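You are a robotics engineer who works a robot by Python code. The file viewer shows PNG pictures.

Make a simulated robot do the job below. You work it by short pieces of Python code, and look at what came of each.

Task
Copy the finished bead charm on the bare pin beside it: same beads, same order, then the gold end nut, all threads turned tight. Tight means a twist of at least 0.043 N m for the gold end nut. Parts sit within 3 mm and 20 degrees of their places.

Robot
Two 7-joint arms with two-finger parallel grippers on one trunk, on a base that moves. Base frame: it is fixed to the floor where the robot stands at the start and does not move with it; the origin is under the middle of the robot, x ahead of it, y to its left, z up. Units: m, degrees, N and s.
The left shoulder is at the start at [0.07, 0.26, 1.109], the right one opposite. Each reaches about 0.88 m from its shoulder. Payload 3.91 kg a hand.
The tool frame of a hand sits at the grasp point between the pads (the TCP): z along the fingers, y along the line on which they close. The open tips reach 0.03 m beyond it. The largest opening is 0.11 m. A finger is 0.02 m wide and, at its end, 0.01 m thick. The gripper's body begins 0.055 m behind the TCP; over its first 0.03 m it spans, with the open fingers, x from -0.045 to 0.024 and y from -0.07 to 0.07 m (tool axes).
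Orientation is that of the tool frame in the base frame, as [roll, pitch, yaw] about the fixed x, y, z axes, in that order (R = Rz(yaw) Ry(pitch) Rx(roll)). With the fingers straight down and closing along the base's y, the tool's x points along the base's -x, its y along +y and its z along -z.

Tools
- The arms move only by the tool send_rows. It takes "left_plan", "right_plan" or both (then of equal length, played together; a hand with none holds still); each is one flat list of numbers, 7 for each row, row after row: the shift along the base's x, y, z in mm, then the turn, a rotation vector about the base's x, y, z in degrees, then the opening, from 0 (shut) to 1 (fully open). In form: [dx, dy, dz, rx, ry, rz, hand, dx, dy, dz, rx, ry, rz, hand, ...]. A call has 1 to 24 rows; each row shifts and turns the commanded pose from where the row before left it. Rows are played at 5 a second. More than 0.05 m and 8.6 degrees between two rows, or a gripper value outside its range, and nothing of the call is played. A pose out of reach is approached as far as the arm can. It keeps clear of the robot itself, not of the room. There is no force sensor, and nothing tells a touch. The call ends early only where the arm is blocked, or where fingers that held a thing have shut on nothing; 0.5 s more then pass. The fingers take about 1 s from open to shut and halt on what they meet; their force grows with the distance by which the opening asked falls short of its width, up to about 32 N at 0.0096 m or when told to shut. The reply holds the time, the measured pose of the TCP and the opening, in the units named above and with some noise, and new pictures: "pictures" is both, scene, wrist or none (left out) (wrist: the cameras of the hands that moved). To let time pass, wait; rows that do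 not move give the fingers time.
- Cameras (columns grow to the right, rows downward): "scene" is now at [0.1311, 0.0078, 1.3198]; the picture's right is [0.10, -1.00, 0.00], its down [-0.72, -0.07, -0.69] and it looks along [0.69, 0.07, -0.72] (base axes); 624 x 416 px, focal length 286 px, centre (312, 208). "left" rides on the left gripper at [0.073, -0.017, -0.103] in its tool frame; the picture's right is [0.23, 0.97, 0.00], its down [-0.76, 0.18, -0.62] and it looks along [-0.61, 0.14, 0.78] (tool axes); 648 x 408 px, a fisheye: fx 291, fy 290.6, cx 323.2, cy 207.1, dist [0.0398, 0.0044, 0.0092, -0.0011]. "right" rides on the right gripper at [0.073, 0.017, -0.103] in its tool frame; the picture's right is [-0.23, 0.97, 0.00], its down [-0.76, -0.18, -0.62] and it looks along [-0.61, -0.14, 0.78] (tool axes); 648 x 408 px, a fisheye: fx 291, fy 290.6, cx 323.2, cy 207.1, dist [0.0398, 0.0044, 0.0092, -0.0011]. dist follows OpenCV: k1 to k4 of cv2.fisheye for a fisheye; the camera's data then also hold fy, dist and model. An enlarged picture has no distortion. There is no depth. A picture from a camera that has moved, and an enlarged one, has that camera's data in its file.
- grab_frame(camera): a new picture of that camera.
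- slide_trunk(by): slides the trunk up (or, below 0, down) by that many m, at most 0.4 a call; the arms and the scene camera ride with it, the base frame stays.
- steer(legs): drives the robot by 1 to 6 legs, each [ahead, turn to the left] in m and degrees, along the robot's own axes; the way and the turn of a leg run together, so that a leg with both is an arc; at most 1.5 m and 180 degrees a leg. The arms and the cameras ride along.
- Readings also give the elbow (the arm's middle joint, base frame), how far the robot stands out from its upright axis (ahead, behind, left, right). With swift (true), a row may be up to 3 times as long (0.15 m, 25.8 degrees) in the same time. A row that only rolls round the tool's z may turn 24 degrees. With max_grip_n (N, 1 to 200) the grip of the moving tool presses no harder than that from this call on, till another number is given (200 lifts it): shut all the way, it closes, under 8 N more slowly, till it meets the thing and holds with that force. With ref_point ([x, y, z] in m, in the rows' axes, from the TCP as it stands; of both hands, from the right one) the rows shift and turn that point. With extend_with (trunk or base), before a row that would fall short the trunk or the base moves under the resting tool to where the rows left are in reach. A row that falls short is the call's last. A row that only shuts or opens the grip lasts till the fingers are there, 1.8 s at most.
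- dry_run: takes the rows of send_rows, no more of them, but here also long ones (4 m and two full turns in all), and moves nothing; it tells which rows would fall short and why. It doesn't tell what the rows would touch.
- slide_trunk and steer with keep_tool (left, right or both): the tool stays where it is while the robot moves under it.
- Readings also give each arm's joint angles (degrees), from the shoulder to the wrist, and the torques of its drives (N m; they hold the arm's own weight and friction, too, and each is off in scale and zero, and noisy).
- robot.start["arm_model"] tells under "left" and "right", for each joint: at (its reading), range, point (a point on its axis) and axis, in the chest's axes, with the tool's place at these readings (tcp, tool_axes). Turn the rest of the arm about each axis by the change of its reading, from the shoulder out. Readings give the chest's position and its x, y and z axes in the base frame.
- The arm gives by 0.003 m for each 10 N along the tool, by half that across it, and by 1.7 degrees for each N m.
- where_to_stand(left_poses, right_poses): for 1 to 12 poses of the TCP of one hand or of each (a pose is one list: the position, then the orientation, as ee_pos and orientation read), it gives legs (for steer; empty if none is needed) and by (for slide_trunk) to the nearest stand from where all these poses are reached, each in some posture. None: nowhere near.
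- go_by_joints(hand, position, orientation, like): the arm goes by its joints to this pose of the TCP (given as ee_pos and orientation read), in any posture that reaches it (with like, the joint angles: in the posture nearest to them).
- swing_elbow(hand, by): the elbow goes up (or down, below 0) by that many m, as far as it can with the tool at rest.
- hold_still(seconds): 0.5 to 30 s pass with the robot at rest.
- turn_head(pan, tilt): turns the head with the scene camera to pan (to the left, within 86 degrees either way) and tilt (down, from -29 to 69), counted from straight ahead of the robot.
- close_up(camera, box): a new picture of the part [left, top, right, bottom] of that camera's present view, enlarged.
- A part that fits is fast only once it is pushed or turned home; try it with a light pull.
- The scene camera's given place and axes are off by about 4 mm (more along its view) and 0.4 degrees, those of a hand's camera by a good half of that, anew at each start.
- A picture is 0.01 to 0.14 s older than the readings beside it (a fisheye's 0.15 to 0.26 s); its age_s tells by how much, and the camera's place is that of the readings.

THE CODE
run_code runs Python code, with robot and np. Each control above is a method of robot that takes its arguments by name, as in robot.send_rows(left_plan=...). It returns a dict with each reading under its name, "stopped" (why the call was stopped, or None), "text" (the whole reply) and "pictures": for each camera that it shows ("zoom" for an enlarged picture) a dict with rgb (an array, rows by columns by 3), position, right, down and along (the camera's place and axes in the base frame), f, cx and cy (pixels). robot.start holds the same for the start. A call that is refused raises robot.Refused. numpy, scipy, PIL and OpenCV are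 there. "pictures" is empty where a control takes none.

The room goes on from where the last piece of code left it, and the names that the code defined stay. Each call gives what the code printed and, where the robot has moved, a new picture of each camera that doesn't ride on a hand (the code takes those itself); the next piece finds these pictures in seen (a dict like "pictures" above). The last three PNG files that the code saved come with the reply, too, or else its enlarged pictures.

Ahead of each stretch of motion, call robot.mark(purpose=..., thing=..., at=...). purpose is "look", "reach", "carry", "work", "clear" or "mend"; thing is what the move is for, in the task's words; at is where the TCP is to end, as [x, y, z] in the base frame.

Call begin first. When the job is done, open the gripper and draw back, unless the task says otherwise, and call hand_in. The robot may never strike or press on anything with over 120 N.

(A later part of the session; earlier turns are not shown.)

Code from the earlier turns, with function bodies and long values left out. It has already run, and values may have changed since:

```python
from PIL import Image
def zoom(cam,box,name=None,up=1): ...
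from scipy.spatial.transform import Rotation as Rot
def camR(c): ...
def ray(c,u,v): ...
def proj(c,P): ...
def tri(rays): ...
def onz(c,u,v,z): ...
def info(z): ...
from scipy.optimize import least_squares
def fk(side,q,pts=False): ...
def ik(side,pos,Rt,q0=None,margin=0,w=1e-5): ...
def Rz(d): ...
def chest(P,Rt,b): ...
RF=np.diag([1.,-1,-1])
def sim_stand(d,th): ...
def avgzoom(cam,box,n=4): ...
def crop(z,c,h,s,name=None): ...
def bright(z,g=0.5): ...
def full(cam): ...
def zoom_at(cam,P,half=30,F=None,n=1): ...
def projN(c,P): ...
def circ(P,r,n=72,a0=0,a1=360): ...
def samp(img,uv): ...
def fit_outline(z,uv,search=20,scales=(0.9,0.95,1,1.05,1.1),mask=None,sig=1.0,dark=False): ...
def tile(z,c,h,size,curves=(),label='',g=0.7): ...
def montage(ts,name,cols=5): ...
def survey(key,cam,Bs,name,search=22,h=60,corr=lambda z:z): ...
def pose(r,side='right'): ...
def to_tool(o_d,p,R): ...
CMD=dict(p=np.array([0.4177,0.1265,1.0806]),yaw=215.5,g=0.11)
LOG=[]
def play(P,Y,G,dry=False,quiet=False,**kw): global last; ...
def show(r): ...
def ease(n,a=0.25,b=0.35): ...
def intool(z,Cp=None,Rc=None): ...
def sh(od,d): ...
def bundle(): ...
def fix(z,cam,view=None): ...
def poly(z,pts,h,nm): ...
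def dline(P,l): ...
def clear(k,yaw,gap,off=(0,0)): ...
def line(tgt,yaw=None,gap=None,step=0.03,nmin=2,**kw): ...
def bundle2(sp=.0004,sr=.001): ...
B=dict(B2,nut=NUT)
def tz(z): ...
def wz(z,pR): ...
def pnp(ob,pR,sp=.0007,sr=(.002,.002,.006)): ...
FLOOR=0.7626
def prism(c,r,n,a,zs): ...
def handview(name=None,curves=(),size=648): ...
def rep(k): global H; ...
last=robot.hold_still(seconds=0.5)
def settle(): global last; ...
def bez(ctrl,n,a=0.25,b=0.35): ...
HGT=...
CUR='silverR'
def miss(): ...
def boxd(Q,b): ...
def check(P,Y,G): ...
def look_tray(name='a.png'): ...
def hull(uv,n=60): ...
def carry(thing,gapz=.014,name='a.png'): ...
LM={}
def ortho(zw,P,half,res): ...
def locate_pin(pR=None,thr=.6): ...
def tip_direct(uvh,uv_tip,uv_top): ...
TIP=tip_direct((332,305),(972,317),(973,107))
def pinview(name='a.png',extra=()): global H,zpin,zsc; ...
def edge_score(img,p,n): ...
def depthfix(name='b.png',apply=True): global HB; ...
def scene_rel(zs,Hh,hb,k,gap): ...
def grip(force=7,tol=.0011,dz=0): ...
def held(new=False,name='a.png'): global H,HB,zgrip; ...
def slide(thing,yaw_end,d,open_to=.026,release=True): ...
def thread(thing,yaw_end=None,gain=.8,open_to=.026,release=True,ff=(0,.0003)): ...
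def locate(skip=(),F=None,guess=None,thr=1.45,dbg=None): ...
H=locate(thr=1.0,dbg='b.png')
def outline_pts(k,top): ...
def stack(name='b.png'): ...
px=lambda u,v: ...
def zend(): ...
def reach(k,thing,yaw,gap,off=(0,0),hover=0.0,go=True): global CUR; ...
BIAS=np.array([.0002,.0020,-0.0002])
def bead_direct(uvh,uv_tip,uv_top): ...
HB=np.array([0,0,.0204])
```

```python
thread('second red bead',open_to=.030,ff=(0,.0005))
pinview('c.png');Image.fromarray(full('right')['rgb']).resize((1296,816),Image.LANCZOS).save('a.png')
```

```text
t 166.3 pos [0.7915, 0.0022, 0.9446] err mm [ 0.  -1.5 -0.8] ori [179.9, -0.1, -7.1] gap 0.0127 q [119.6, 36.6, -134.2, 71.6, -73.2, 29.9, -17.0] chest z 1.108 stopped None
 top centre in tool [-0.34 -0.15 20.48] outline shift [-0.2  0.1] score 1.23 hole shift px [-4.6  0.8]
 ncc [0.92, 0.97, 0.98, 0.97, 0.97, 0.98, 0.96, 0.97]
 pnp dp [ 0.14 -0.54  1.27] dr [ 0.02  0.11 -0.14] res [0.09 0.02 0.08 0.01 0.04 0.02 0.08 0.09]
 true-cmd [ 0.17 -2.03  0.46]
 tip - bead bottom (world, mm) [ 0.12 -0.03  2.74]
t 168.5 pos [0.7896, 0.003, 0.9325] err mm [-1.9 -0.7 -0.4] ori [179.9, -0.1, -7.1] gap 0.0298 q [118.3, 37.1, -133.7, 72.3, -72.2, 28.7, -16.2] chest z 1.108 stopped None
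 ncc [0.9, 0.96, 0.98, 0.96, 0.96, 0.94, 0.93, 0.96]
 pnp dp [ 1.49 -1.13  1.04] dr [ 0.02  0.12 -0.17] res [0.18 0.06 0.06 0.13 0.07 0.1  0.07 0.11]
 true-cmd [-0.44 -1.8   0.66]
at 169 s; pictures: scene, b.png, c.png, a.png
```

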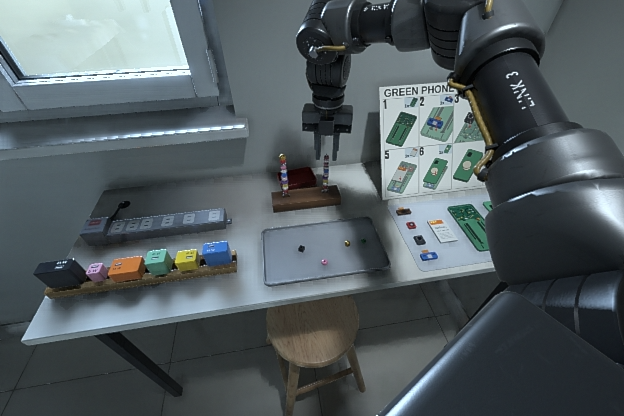

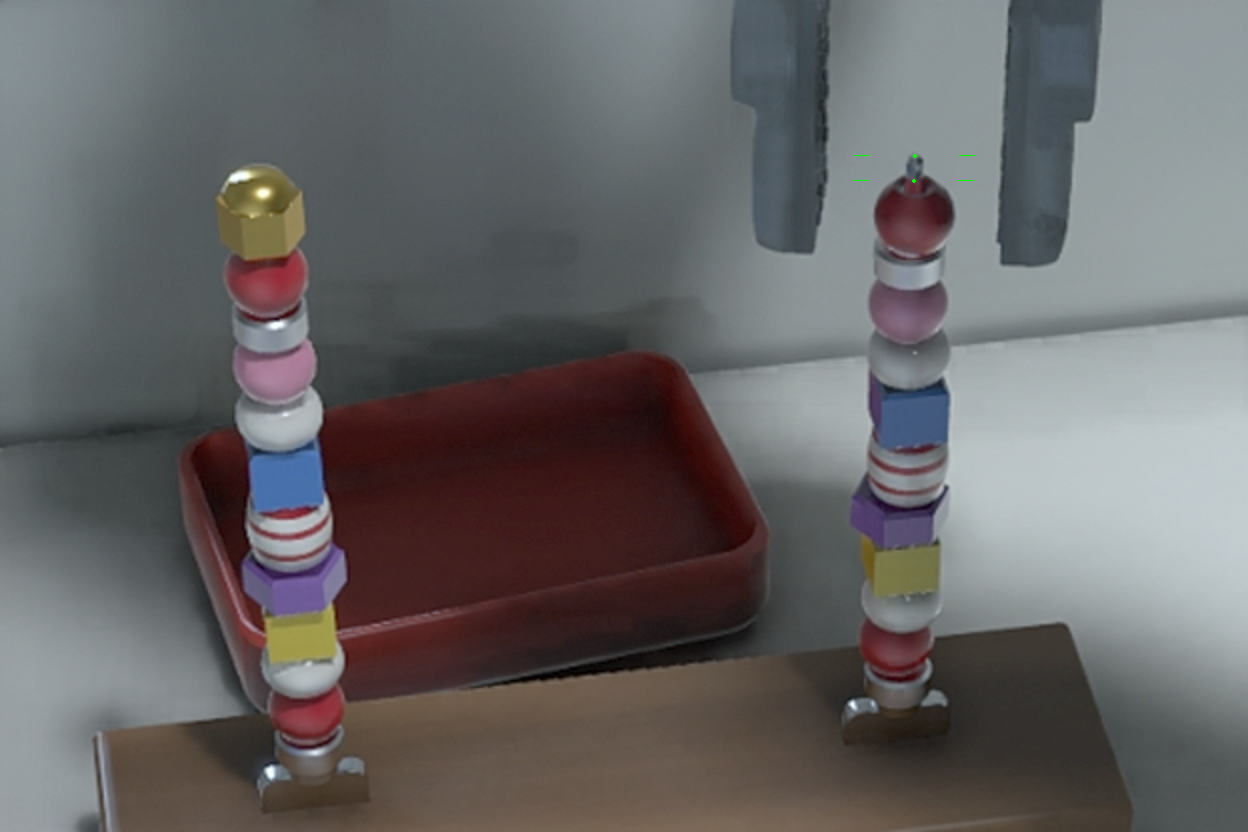

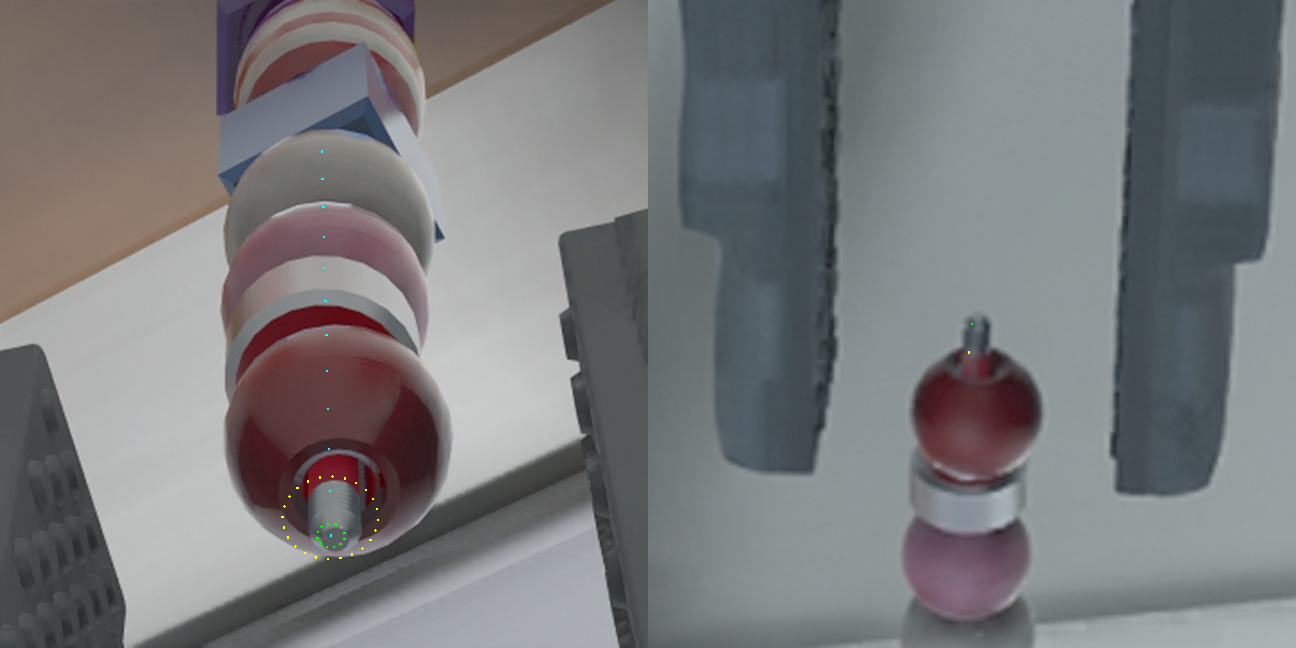

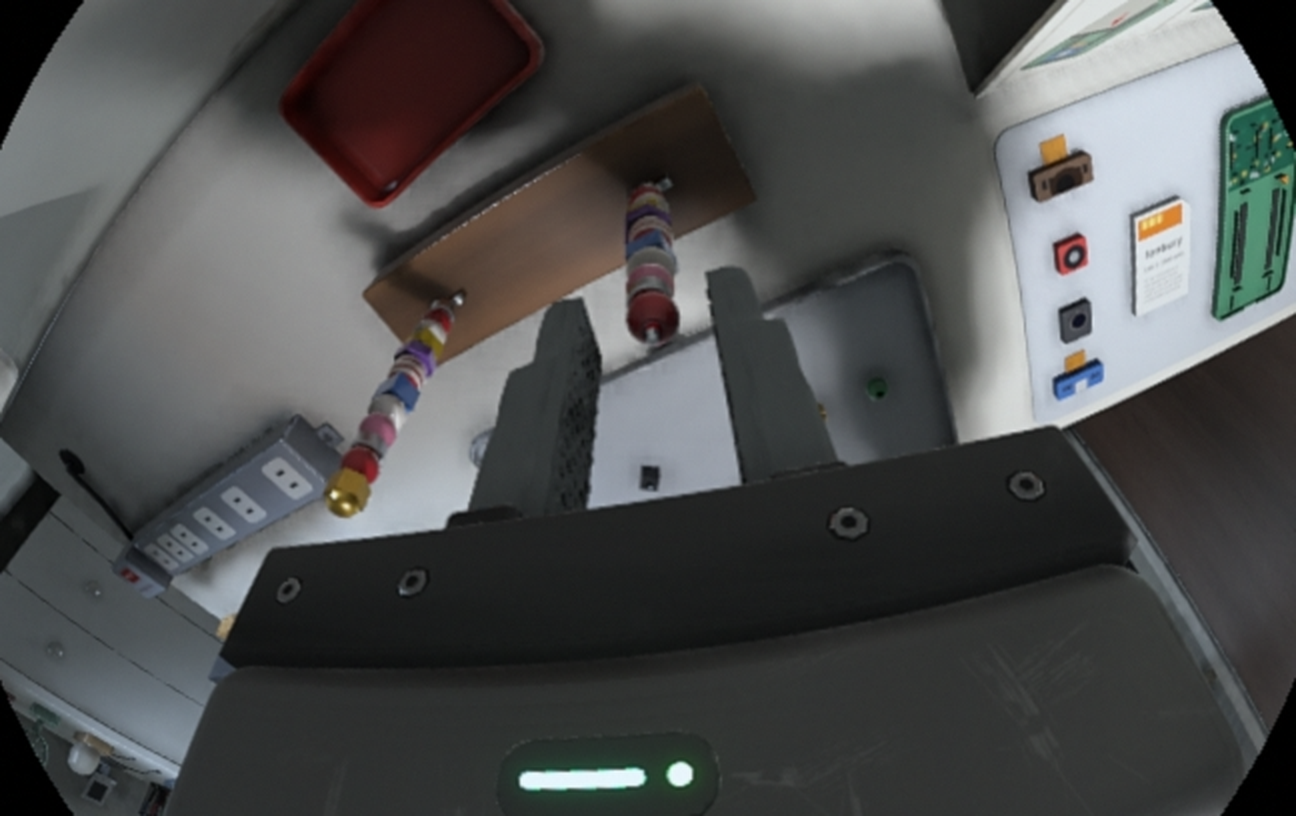

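```python
Fw=wz(full('right'),H);Hlast=H
for u,v in((150,174),(250,58),(60,318)):
    P=onz(Fw,u/2,v/2,.759);print('wall',P,'dist',(P-TIP)@Rz(8.6)[:,0])
zth=zoom_at('right',TIP-[0,0,.003],20,Fw,n=4);tile(zth,proj(wz(zth,H),TIP-[0,0,.003]),90,900).save('a.png')
o,dd=ray(wz(zpin,H),334,538);print('tip seen',onz(wz(zpin,H),334,538,TIP[2]))
o1=hull(projN(wz(zpin,H),outline_pts('redL',np.r_[TIP[:2],0.8992])));g=fit_outline(zpin,o1,14,scales=(1.,));RED=onz(wz(zpin,H),*(proj(wz(zpin,H),np.r_[TIP[:2],.9052])+g['off']),.9052);print('red centre',RED)
print([ (round(c['yaw']),r['right_joint torques'][6]) for c,r in LOG][-30:])
print(robot.dry_run(right_plan=[0,0,15,0,0,150,.3, 0,0,0,0,0,-170,.3, 0,0,0,0,0,-162,.3])['text'])
```

```text
wall [0.915  0.2572 0.759 ] dist 0.16037103842999123
wall [0.9293 0.1578 0.759 ] dist 0.1596382250739652
wall [0.8863 0.4235 0.759 ] dist 0.15690160717074458
tip seen [0.7912 0.0017 0.9161]
red centre [0.7913 0.0013 0.9052]
[(-8, -0.33), (-7, -0.29), (-7, -0.29), (9, -0.32), (9, -0.28), (-7, -0.35), (-7, -0.32), (-7, -0.29), (-7, -0.31), (-7, -0.38), (-7, -0.22), (-10, -0.33), (-10, -0.39), (-7, -0.33), (-7, -0.34), (-7, -0.3), (-7, -0.32), (-75, -0.31), (-75, -0.27), (-7, -0.32), (-7, -0.36), (-7, -0.35), (-7, -0.37), (-7, -0.28), (8, -0.37), (8, -0.35), (-7, -0.32), (-7, -0.23), (-7, -0.28), (-7, -0.37)]
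every row is in reach
at 169 s; pictures: scene, a.png
```

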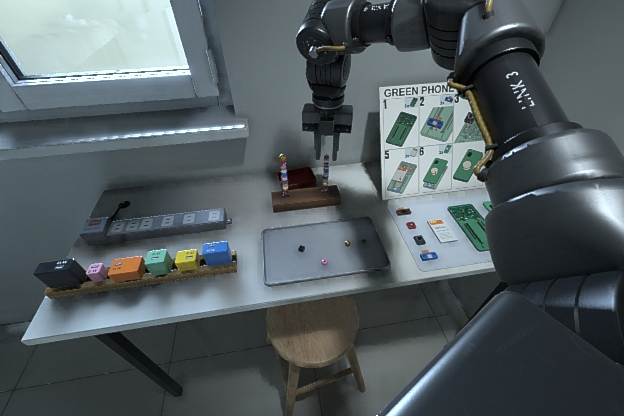

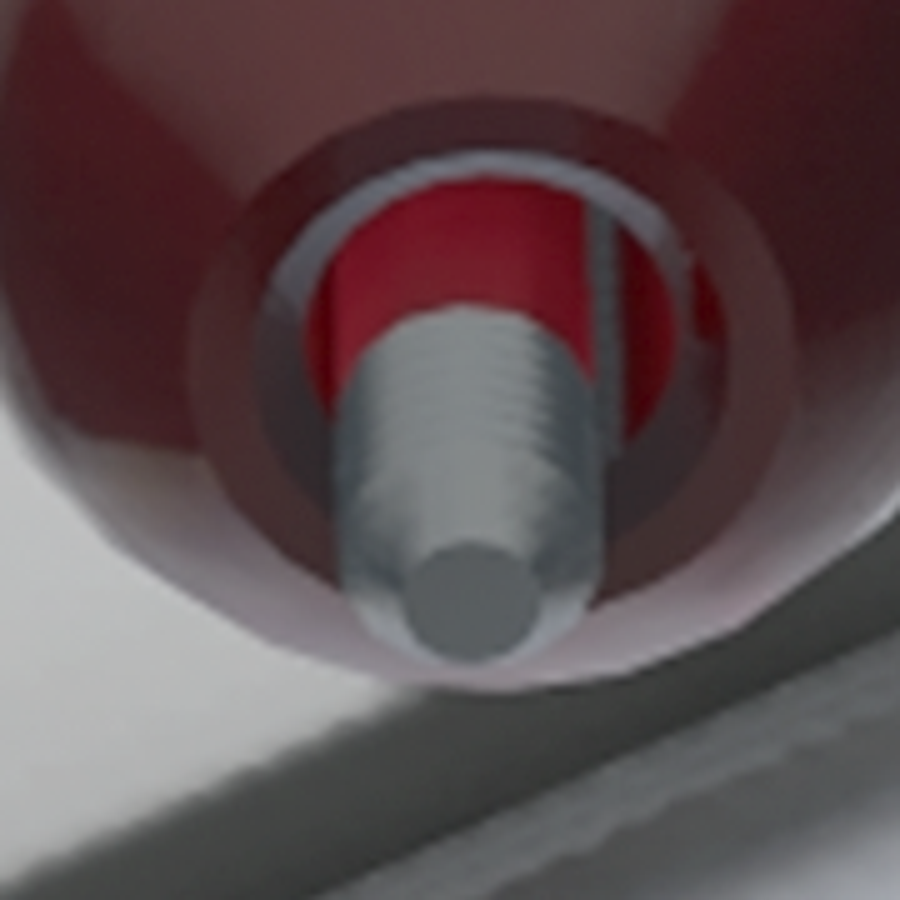

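```python
B['nut']=np.array([0.6230,-0.0452,FLOOR+.0087])
def look_tray(name='a.png'):
    rep(CUR);z,t=handview(curves=[(P-H[0])@H[1] for P in prism(B['nut'],.00714,6,4.7,[FLOOR,FLOOR+.0087])])
    zs=zoom_at('scene',B[CUR],26);montage([t,tile(zs,proj(fix(zs,'scene'),B[CUR]),130,648)],name)
clear('nut',4.7,.025)
reach('nut','gold end nut',4.9,0.024,off=(0.0003,0.0010),hover=.0006)
```

```text
nut yaw 4.7 neighbour 10.1 green rims 66.1 180.7 pins [ 68. 157.]
 clearances mm {'finger': 4, 'body': 70, 'cam': 63, 'stand': 113}
14 rows: every row is in reach
t 172.2 pos [0.623, -0.0455, 0.7942] err mm [-0.6 -2.  -0.5] ori [179.8, -0.3, 4.4] gap 0.0245 q [105.7, 54.8, -124.4, 118.1, -67.1, -2.0, 1.3] chest z 1.106 stopped None
  {'black': 2.4, 'green': 1.0, 'pinkR': 0.8}
 pnp dp [-0.18 -0.4  -0.26] dr [-0.02  0.    0.11] res [0.01]
[ 0.6228 -0.0459  0.7939] true-cmd [-0.78 -2.4  -0.76] bead in tool [ 0.12 -0.77 22.64]
at 172 s; pictures: scene, a.png
```

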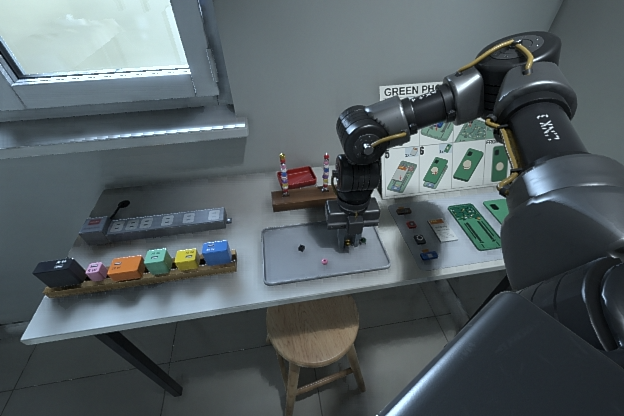

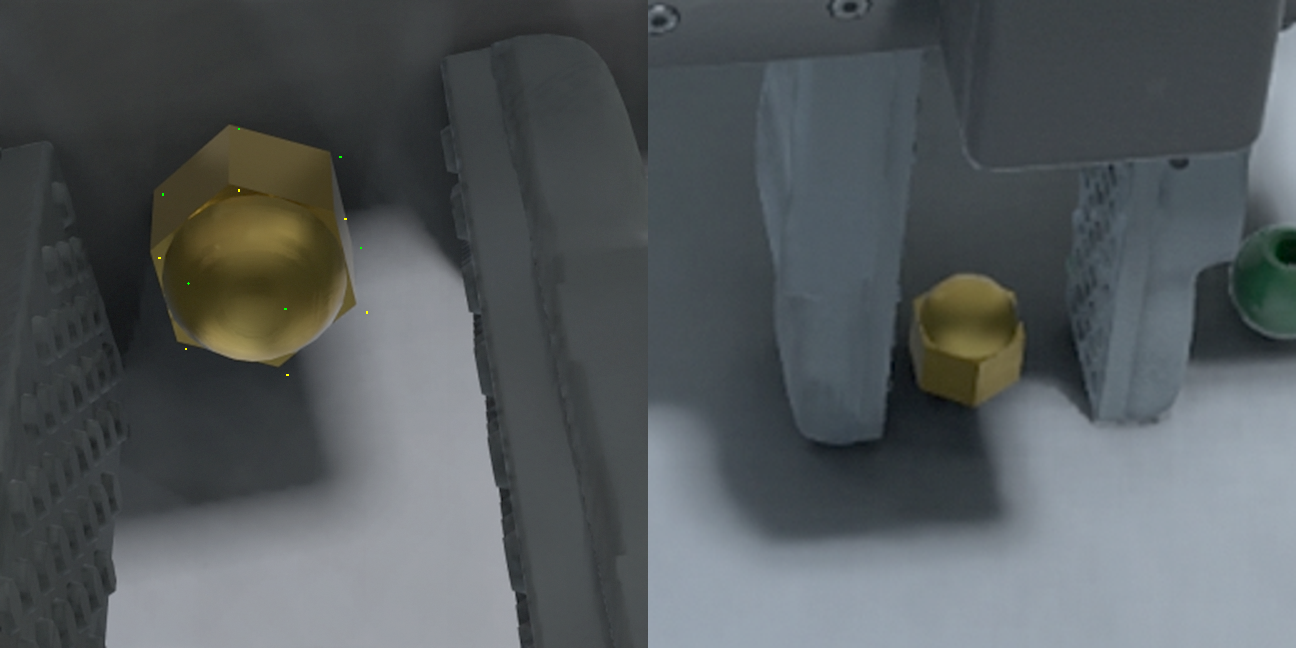

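```python
zh0,_=handview();zs0=zoom_at('scene',B['nut'],26,n=3);c0=np.round(proj(fix(zs0,'scene'),B['nut']))
def nutfit(zh,hobs,zs=None,sobs=(),fobs=(),Hh=None,gap=None,x0=(0,0,.0226,0,.0085,.0071),free_shape=False,tilt=False):
    """hobs/sobs: (corner index, 0 top / 1 bottom, u, v); fobs: (sx, sy, u, v)"""
    def pt(x,i,b):
        a=np.radians(60*i)+x[3];q=np.array([x[5]*np.cos(a),x[5]*np.sin(a),b*x[4]])
        return x[:3]+Rot.from_rotvec([0,x[8],0]).apply(q)
    s=fix(zs,'scene') if zs is not None else None
    def f(x):
        r=[]
        for i,b,u,v in hobs: r+=list((proj(tz(zh),pt(x,i,b))-[u,v])/1.)
        for i,b,u,v in sobs: r+=list((proj(s,Hh[0]+Hh[1]@pt(x,i,b))+x[6:8]*1000-[u,v])/.4)
        for sx,sy,u,v in fobs: r+=list((proj(s,Hh[0]+Hh[1]@[sx*.0097,sy*(gap/2+.0008),.0302])+x[6:8]*1000+[0,3.3]-[u,v])/.4)
        w=1e-3 if free_shape else 1e-6
        return np.r_[r,(x[4:6]-x0[4:6])/w,x[6:8]/.02,(x[2]-x0[2])/.003,x[8]/(.1 if tilt else 1e-5)]
    o=least_squares(f,np.r_[x0,0,0,0.],x_scale=[1e-3]*3+[.1]+[1e-3]*4+[.1]);x=o.x
    print(' nut top',(x[:3]*1000).round(2),'yaw',np.degrees(x[3]).round(1),'h,r',(x[4:6]*1000).round(2),'scene off',(x[6:8]*1000).round(1),'tilt',np.degrees(x[8]).round(1),'rms',np.sqrt(np.mean(o.fun**2)).round(2));return x
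hob=[(0,0,229,184),(1,0,333,211),(2,0,356,304),(3,0,279,367),(4,0,177,342),(5,0,151,251),(0,1,229,124),(1,1,330,152),(5,1,153,190)]
px=lambda u,v:tuple((np.array([u-648,v])*260/648+c0-130))
x=nutfit(zh0,hob,zs0,[(3,1,*px(976,405)),(3,0,*px(976,365)),(4,1,*px(917,387)),(2,1,*px(1021,380))],[(-1,-1,*px(883,437)),(-1,1,*px(1098,420))],H,.0245,free_shape=True)
```

```text
nut top [ 0.58 -1.36 23.12] yaw -0.5 h,r [8.24 7.11] scene off [ 1. -2.] tilt 0.0 rms 1.09
at 172 s; pictures: 1054_zoom.png, 1055_zoom.png, 1056_zoom.png
```

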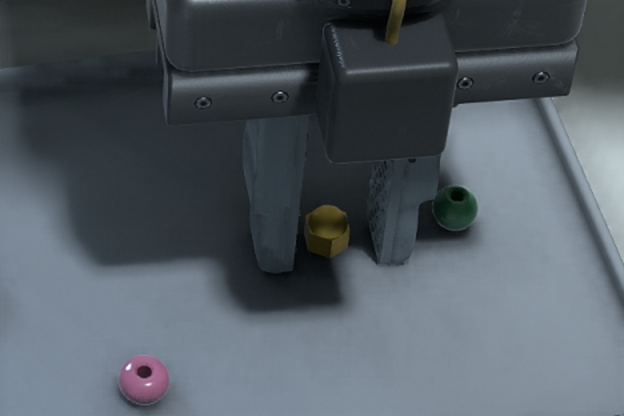

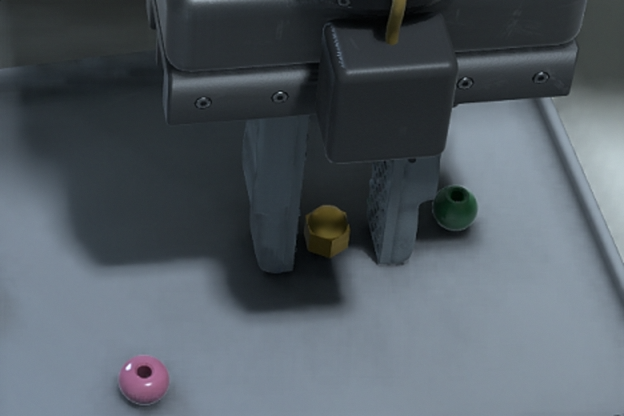

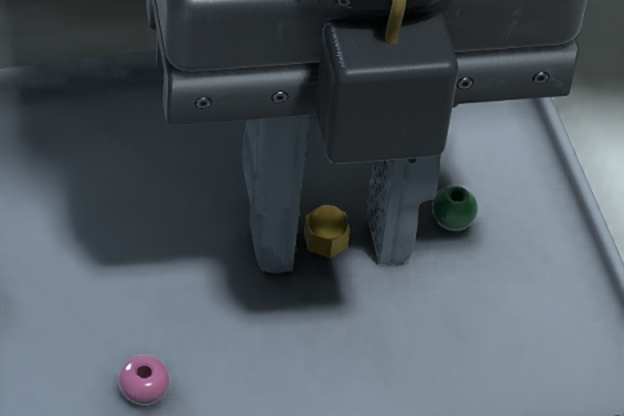

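```python
HGT['nut']=.00825
p=CMD['p']+[.0003,.0011,.0004]
play([p,p,p],[CMD['yaw']]*3,[CMD['g'],CMD['g'],0],max_grip_n=7,quiet=True);settle()
H=locate();zh1,t=handview();zs1=zoom_at('scene',B['nut'],26,n=3);c1=np.round(proj(fix(zs1,'scene'),B['nut']))
montage([t,tile(zs1,c1,81,648)],'a.png')
```

```text
t 174.4 pos [0.6226, -0.0436, 0.7952] err mm [-1.3 -1.2  0.1] ori [179.8, -0.2, 4.8] gap 0.0115 q [105.7, 54.5, -124.2, 117.7, -67.2, -1.8, 0.8] chest z 1.106 stopped None
  {'black': 2.5, 'green': 1.2, 'pinkR': 2.6}
 pnp dp [ 0.83 -0.78 -0.6 ] dr [-0.04  0.03 -0.05] res [0.07 0.04 0.08]
at 174 s; pictures: scene, a.png
```

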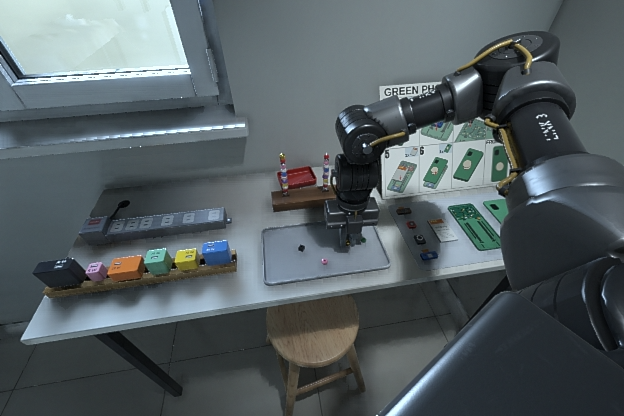

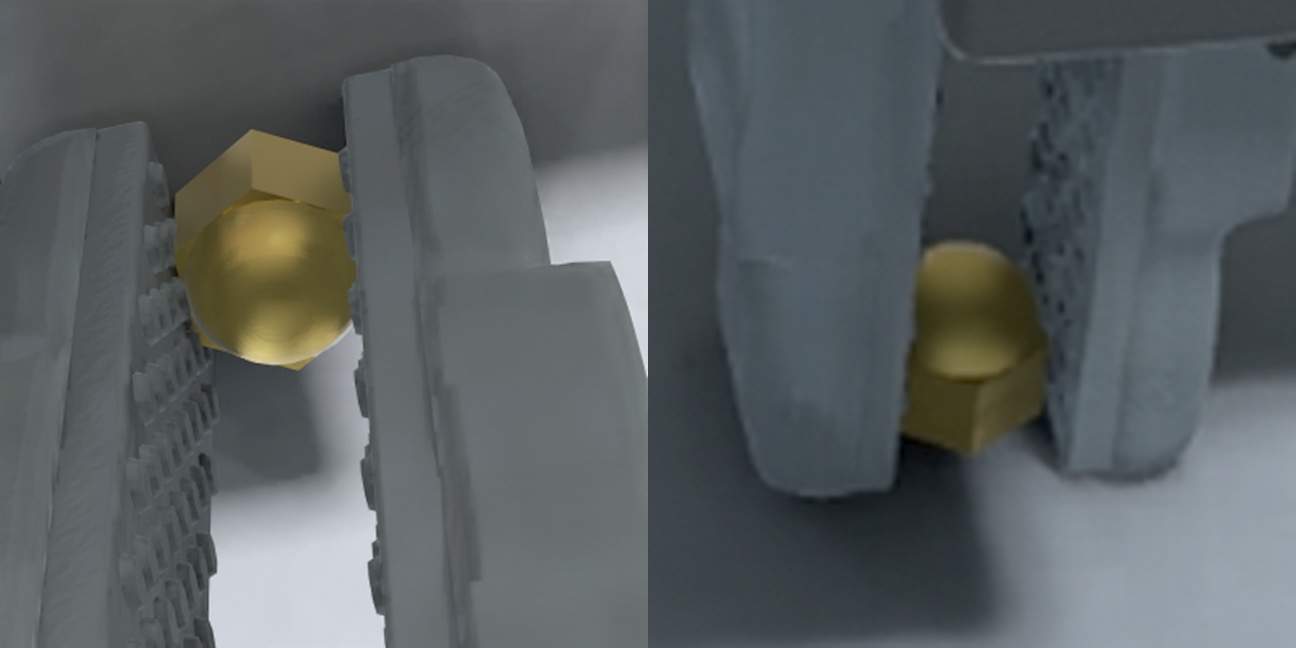

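```python
px=lambda u,v:tuple((np.array([u-648,v])/4+c1-81))
NX0=(0,0,.0232,0,.00825,.00711)
x=nutfit(zh1,[(0,0,253,189),(3,0,299,371),(4,0,199,345),(5,0,174,255),(0,1,252,129),(5,1,176,194)],zs1,[(3,1,*px(971,457)),(3,0,*px(974,388))],[(-1,-1,*px(893,489)),(-1,1,*px(1066,472))],H,.0115,x0=NX0)
HB=x[:3].copy();print('floor in tool',(H[0][2]-FLOOR)*1000)
YN=140;p=CMD['p'].copy();tgt=TIP-Rz(YN)@RF@(HB+[0,0,HGT[CUR]])+[0,0,.016]+BIAS
ctrl=[p,p+[0,0,.07],np.r_[p[:2],.95],np.r_[(p[:2]+tgt[:2])/2,1.0],tgt+[0,0,.03],tgt+[0,0,.015],tgt]
n=21;P,s=bez(ctrl,n,.2,.5);Y=np.interp(np.arange(n),[1,18],[CMD['yaw'],YN]);G=[0]*n
if check(P,Y,G)>.003 and 'every row' in play(P,Y,G,dry=True):
    robot.mark(purpose='carry',thing='gold end nut',at=[float(TIP[0]),float(TIP[1]),0.946])
    play(P,Y,G,quiet=True);settle()
    H=pose(last);zpin=avgzoom('right',[290,112,360,182],1);zsc=zoom_at('scene',TIP,26,n=3);cs=np.round(proj(fix(zsc,'scene'),TIP))
    montage([tile(zpin,(324,324),324,648,[projN(wz(zpin,H),circ(TIP,.0008,12))]+[projN(tz(zpin),Q) for Q in prism(HB,.00711,6,0,[HB[2],HB[2]+.00825])]),tile(zsc,cs,108,648)],'a.png')
```

```text
nut top [-0.34 -0.05 23.53] yaw 0.2 h,r [8.25 7.11] scene off [ 0.1 -2. ] tilt 0.0 rms 0.72
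floor in tool 32.00333800540511
 clearances mm {'finger': 17, 'body': 100, 'cam': 61, 'stand': 131}
21 rows: every row is in reach
t 179.4 pos [0.7914, 0.0034, 0.9651] err mm [-0.  -0.6  1.4] ori [179.9, -0.1, 139.7] gap 0.0115 q [123.8, 34.3, -141.3, 72.5, -69.0, 35.1, -162.1] chest z 1.109 stopped None
at 179 s; pictures: scene, a.png
```

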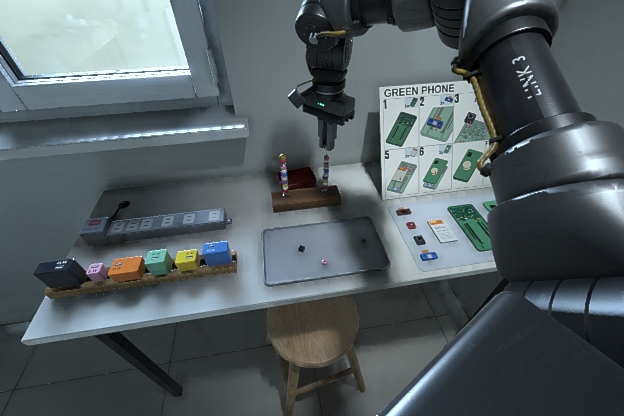

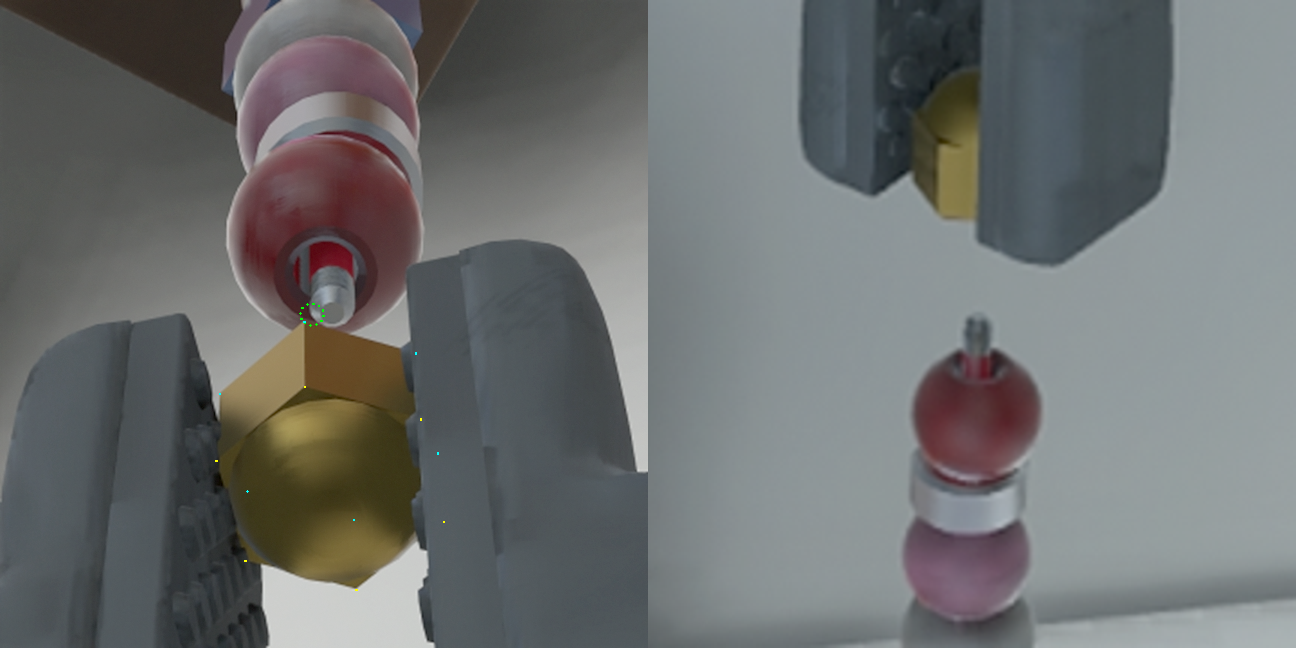

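```python
def ncorner(i,b,hb=None,yaw=0): 
    a=np.radians(60*i+yaw);return (HB if hb is None else hb)+[.00711*np.cos(a),.00711*np.sin(a),b*.00825]
def handfit(hobs,sobs,sref):
    """hobs: (world point, u, v) in the hand view; sobs: (tool point, u, v) and sref: (world point, u, v) in the scene tile"""
    p0,R=pose(last);s=fix(zsc,'scene');px=lambda u,v:(np.array([u-648,v])/3+cs-108)
    dp=np.mean([proj(s,P)-px(u,v) for P,u,v in sref],0)
    def f(x):
        r=[]
        for P,u,v in hobs: r+=list((proj(wz(zpin,(p0+x,R)),P)-[u,v])/1.5)
        for Q,u,v in sobs: r+=list((proj(s,p0+x+R@Q)-dp-px(u,v))/.6)
        return np.r_[r,(p0[2]+x[2]-CMD['p'][2]-.0003)/.0007]
    o=least_squares(f,np.zeros(3),x_scale=1e-3);print(' res',o.fun.round(1),'true-cmd',((p0+o.x-CMD['p'])*1000).round(2));return p0+o.x,R
H=handfit([(TIP,333,314)],[(ncorner(0,1),940,217),(ncorner(0,0),939,144)],[(TIP,978,316)]);d=miss()
def redfit(Hh,search=14):
    w=wz(zpin,Hh);o=hull(projN(w,outline_pts('redL',RED-[0,0,.006])),90);dd=o-o.mean(0)
    g=fit_outline(zpin,o,search,scales=(1.,),mask=dd[:,1]<15);return proj(w,RED)+g['off'],g
uv,g=redfit(H);print('red off px',g['off'],onz(wz(zpin,H),*uv,RED[2]),RED)
```

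```text
res [-0.1  0.2 -0.7 -0.9  1.   0.7 -0. ] true-cmd [-0.76 -1.93  0.28]
 tip - bead bottom (world, mm) [  0.57  -0.15 -16.08]
red off px [ -0.9716 -13.3098] [0.7906 0.002  0.9052] [0.7913 0.0013 0.9052]
at 179 s; pictures: none, as the robot has not moved
```

```python
RED=onz(wz(zpin,H),326,274,.9099)-[0,0,.006];uv,g=redfit(H,6);print(g['off']);RED=onz(wz(zpin,H),*uv,RED[2]);print(RED)
# fixed landmarks for this wrist angle
LM0=LM;F=full('right');Fw=wz(F,H);LM={}
for nm,(P,half,res,_) in list(LM0.items())+[('dish2',(onz(wz(F,Hlast),541/2,50/2,.78),.012,0,0)),('dish3',(onz(wz(F,Hlast),282/2,105/2,.78),.012,0,0))]:
    u,v=proj(Fw,P);print(nm,round(u),round(v))
    if 30<u<618 and 15<v<275-(u-135)*.16-12 and not(250<u<395 and v>128):
        z=zoom_at('right',P,34,Fw);res=np.linalg.norm(P-Fw['position'])/1800;LM[nm]=(P,half,res,ortho(wz(z,H),P,half,res))
print(list(LM));Image.fromarray(F['rgb']).resize((1296,816),Image.LANCZOS).save('b.png')
def nutview(name='a.png'):
    global zpin,zsc,cs
    zpin=avgzoom('right',[290,112,360,182],1);zsc=zoom_at('scene',TIP,26,n=3);cs=np.round(proj(fix(zsc,'scene'),TIP))
    montage([tile(zpin,(324,324),324,648,[projN(tz(zpin),Q) for Q in prism(HB,.00711,6,0,[HB[2],HB[2]+.00825])]),tile(zsc,cs,108,648)],name)
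line(CMD['p']+[.0004,0.0001,d[2]+.0018],nmin=3,quiet=True);settle();nutview()
H=locate_pin();print((H[0]-CMD['p'])*1000);d=miss()
```

```text
[-1.3606 -2.4912]
[0.7909 0.0016 0.9039]
sBR 332 133
sFR 283 109
sBL 432 -32
pred 161 176
pblk 130 163
pbrn 195 190
tab 430 -161
dish 436 19
dish2 391 111
dish3 490 50
['sFR', 'pred', 'pblk', 'pbrn', 'dish', 'dish2', 'dish3']
t 180.9 pos [0.7914, 0.0031, 0.9496] err mm [-0.4 -1.   0.2] ori [179.9, -0.1, 139.7] gap 0.0115 q [122.4, 35.0, -140.8, 73.3, -67.8, 33.6, -161.2] chest z 1.109 stopped None
 ncc [0.97, 0.99, 0.98, 0.98, 0.96, 0.96, 0.95]
 pnp dp [-0.89 -0.63 -0.38] dr [0.01 0.02 0.  ] res [0.02 0.09 0.07 0.03 0.07 0.07 0.03]
[-1.2994 -1.6619 -0.2024]
 tip - bead bottom (world, mm) [ 0.72 -0.52 -1.31]
at 181 s; pictures: scene, b.png, a.png
```

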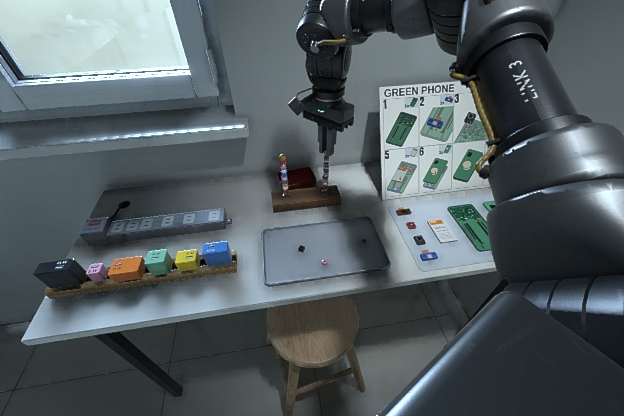

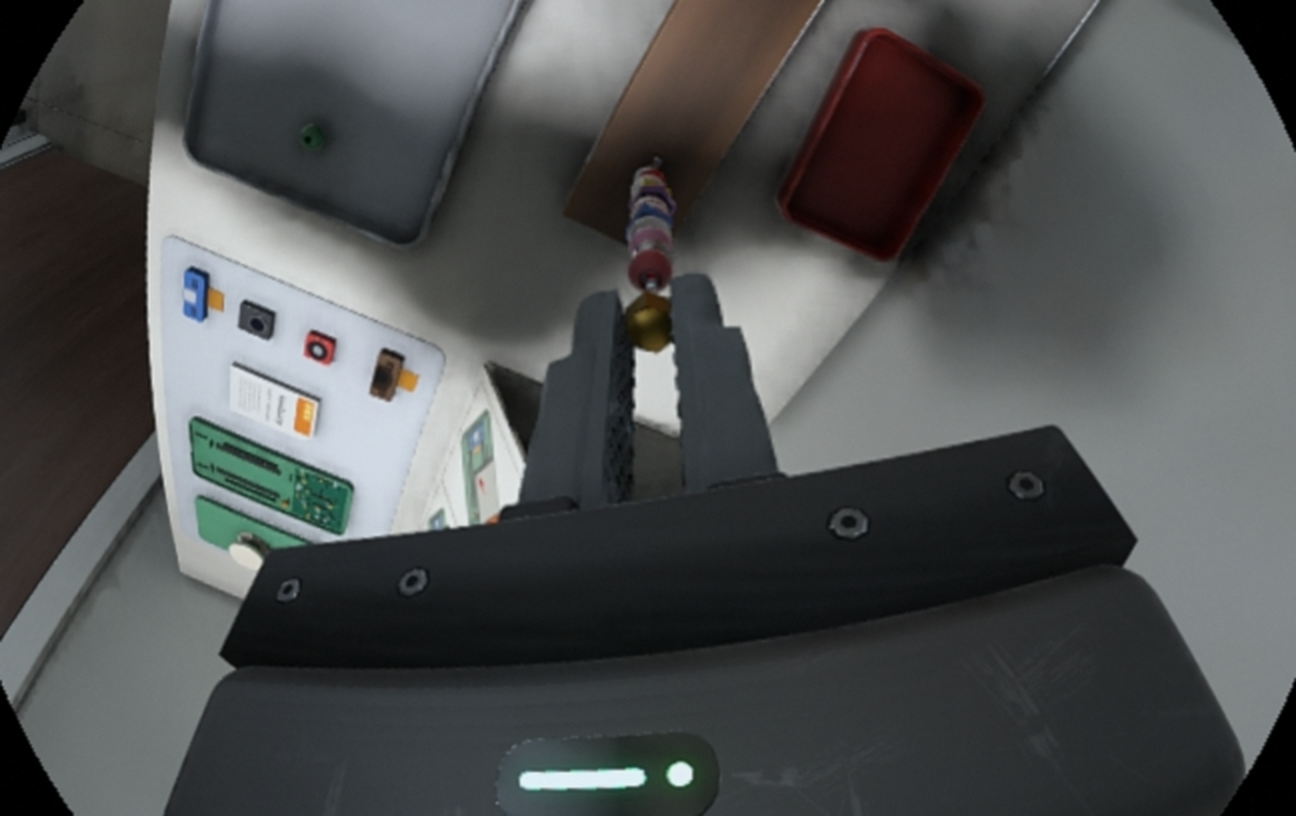

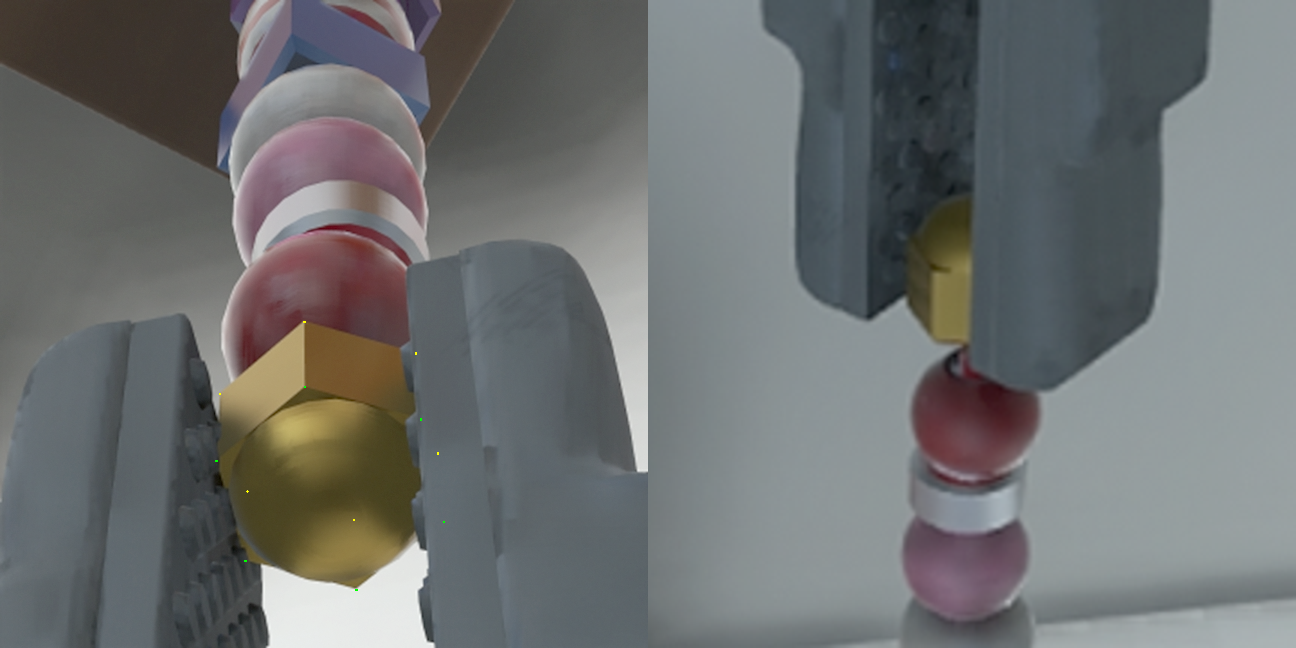

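```python
def torq(n=6):
    global last
    T=[];Gp=[]
    for i in range(n): last=robot.hold_still(seconds=0.5);T.append(last['right_joint torques']);Gp.append(last['right_finger_gap'])
    T=np.array(T);print(' torques',T.mean(0).round(3),'sd7',T[:,6].std().round(3),'gap',np.mean(Gp).round(5));return T
T0=torq(4);print('base7',np.mean([r['right_joint torques'][6] for c,r in LOG]),len(LOG))
robot.mark(purpose='carry',thing='gold end nut',at=[float(TIP[0]),float(TIP[1]),0.945])
p=CMD['p']+[.0006,-.0003,0]
play([p-[0,0,x] for x in (.0003,.0013,.0028,.0043)],[YN]*4,[0]*4,quiet=True);settle();nutview()
H=locate_pin();print((H[0]-CMD['p'])*1000);d=miss();print(last['right_joint torques'])
```

```text
torques [20.83  -7.278  5.602 -3.258  0.178  0.152 -0.365] sd7 0.032 gap 0.0115
base7 -0.3126923076923077 78
t 184.4 pos [0.7911, 0.0019, 0.946] err mm [-1.3 -1.9  0.9] ori [179.8, 0.0, 139.7] gap 0.0115 q [122.0, 35.0, -140.7, 73.2, -67.5, 33.3, -161.1] chest z 1.1081 stopped None
 ncc [0.97, 0.99, 0.96, 0.97, 0.95, 0.96, 0.94]
 pnp dp [-0.23  0.41  0.7 ] dr [-0.02  0.06 -0.01] res [0.03 0.04 0.03 0.02 0.07 0.03 0.09]
[-1.5364 -1.5229  1.58  ]
 tip - bead bottom (world, mm) [ 0.3  -0.35  1.2 ]
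[19.07, -6.73, 4.98, -2.47, 0.19, 0.16, -0.32]
at 184 s; pictures: scene, a.png
```

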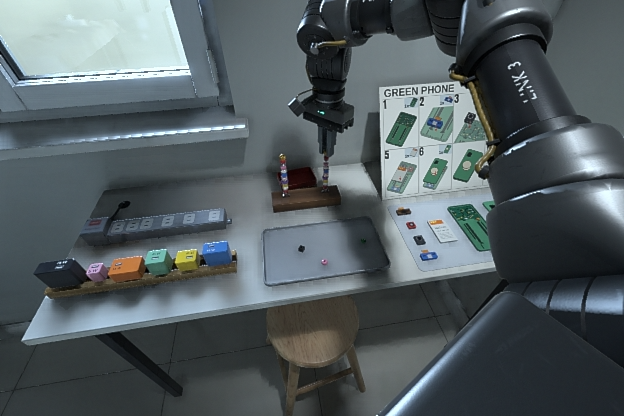

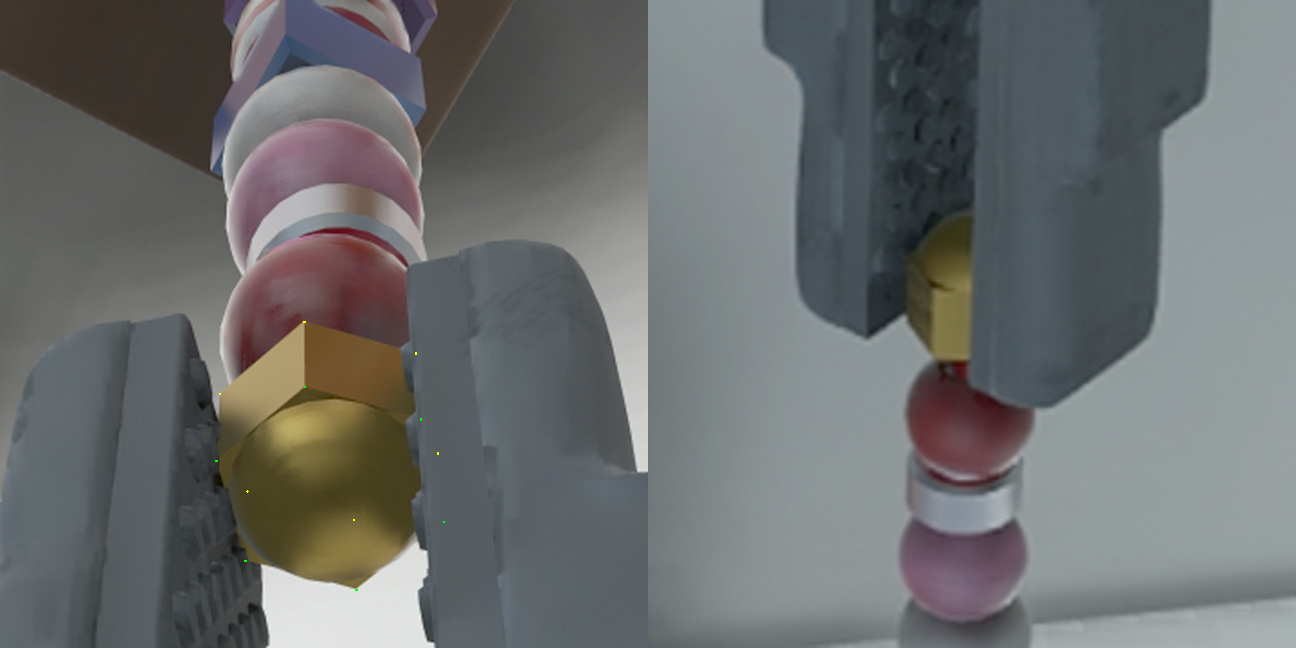

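```python
LM1=LM
def roll(yaw,dp=(0,0,0),gap=0,rate=20,**kw):
    a=yaw-CMD['yaw'];n=int(np.ceil(abs(a)/rate))+1;w=np.r_[.5,np.ones(n-2),.5] if n>2 else np.ones(n);s=np.cumsum(w)/w.sum()
    return play([CMD['p']+np.array(dp)*k for k in s],CMD['yaw']+a*s,[gap]*n,quiet=True,**kw)
robot.mark(purpose='work',thing='gold end nut',at=[float(TIP[0]),float(TIP[1]),0.9435])
try:
    roll(-7,(.0005,-.0003,-.0001))
    settle();LM=LM0;nutview();H=locate_pin();print((H[0]-CMD['p'])*1000);d=miss();print(last['right_joint torques'])
except robot.Refused as e: print('refused',e)
```

```text
t 187.1 pos [0.7927, 0.0022, 0.9455] err mm [-0.2 -1.3  0.5] ori [-179.9, 0.2, -7.5] gap 0.0115 q [117.4, 37.5, -129.0, 69.3, -77.5, 27.6, -19.6] chest z 1.1074 stopped None
 ncc [0.89, 0.96, 0.98, 0.98, 0.96, 0.97, 0.95, 0.97]
 pnp dp [ 0.41 -1.07  0.91] dr [-0.11  0.03 -0.01] res [0.19 0.06 0.02 0.08 0.04 0.04 0.04 0.12]
[ 0.1991 -2.4033  1.3891]
 tip - bead bottom (world, mm) [-1.22  0.55  1.49]
[20.01, -6.77, 5.56, -2.37, 0.15, 0.17, -0.35]
at 187 s; pictures: scene, a.png
```

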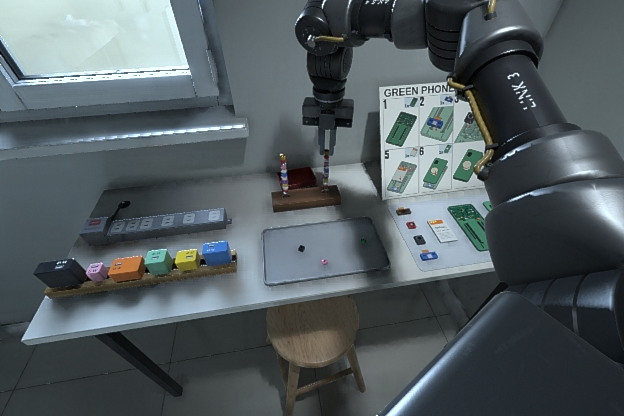

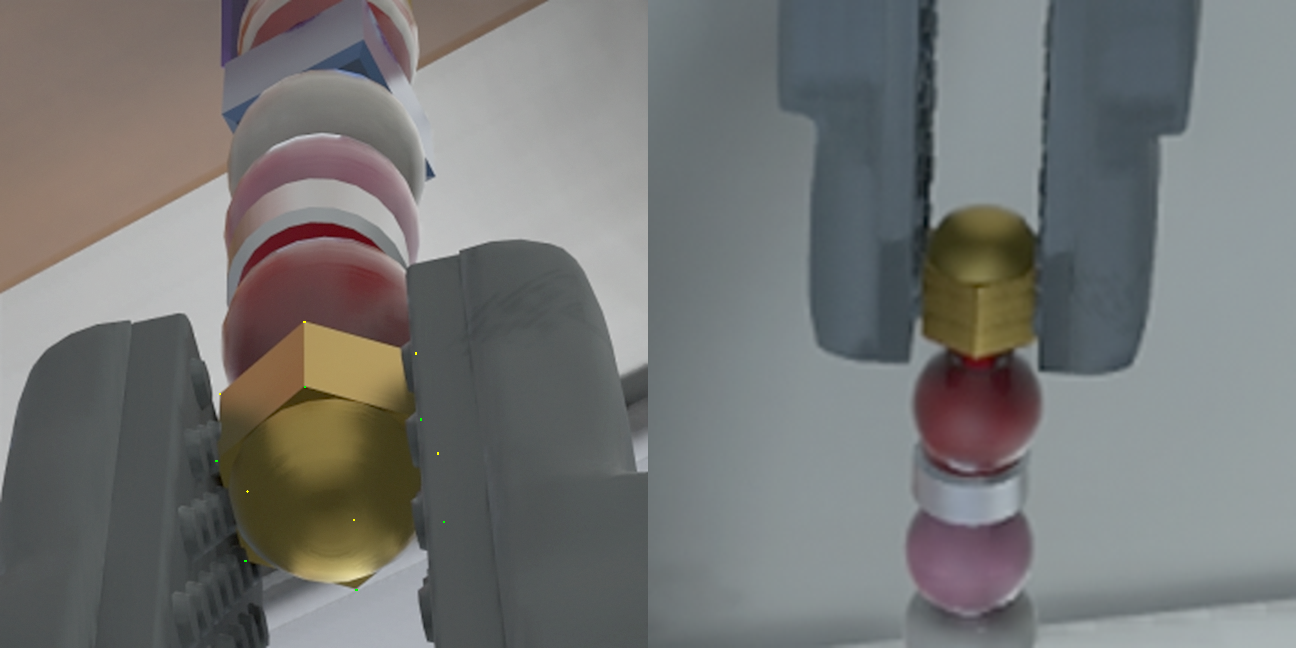

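```python
roll(-187,(-.0009,.0002,-.0002));settle();LM=LM1;nutview();H=locate_pin();print((H[0]-CMD['p'])*1000);d=miss();print(last['right_joint torques']);stack()
```

```text
t 190.0 pos [0.7916, 0.0032, 0.9471] err mm [-0.4 -0.5  2.3] ori [180.0, 0.2, 172.9] gap 0.0115 q [116.0, 38.2, -125.3, 69.1, -80.0, 25.2, 159.6] chest z 1.1076 stopped None
 ncc [0.89, 0.94, 0.94, 0.89, 0.84, 0.74, 0.86]
 pnp dp [-0.57 -0.68 -1.33] dr [ 0.05 -0.01 -0.28] res [0.08 0.04 0.03 0.04 0.03 0.12 0.04]
[-0.9803 -1.2085  0.9477]
 tip - bead bottom (world, mm) [-0.03 -0.67  2.14]
[19.47, -5.7, 5.61, -1.93, 0.23, 0.14, -0.29]
at 190 s; pictures: scene, a.png, b.png
```

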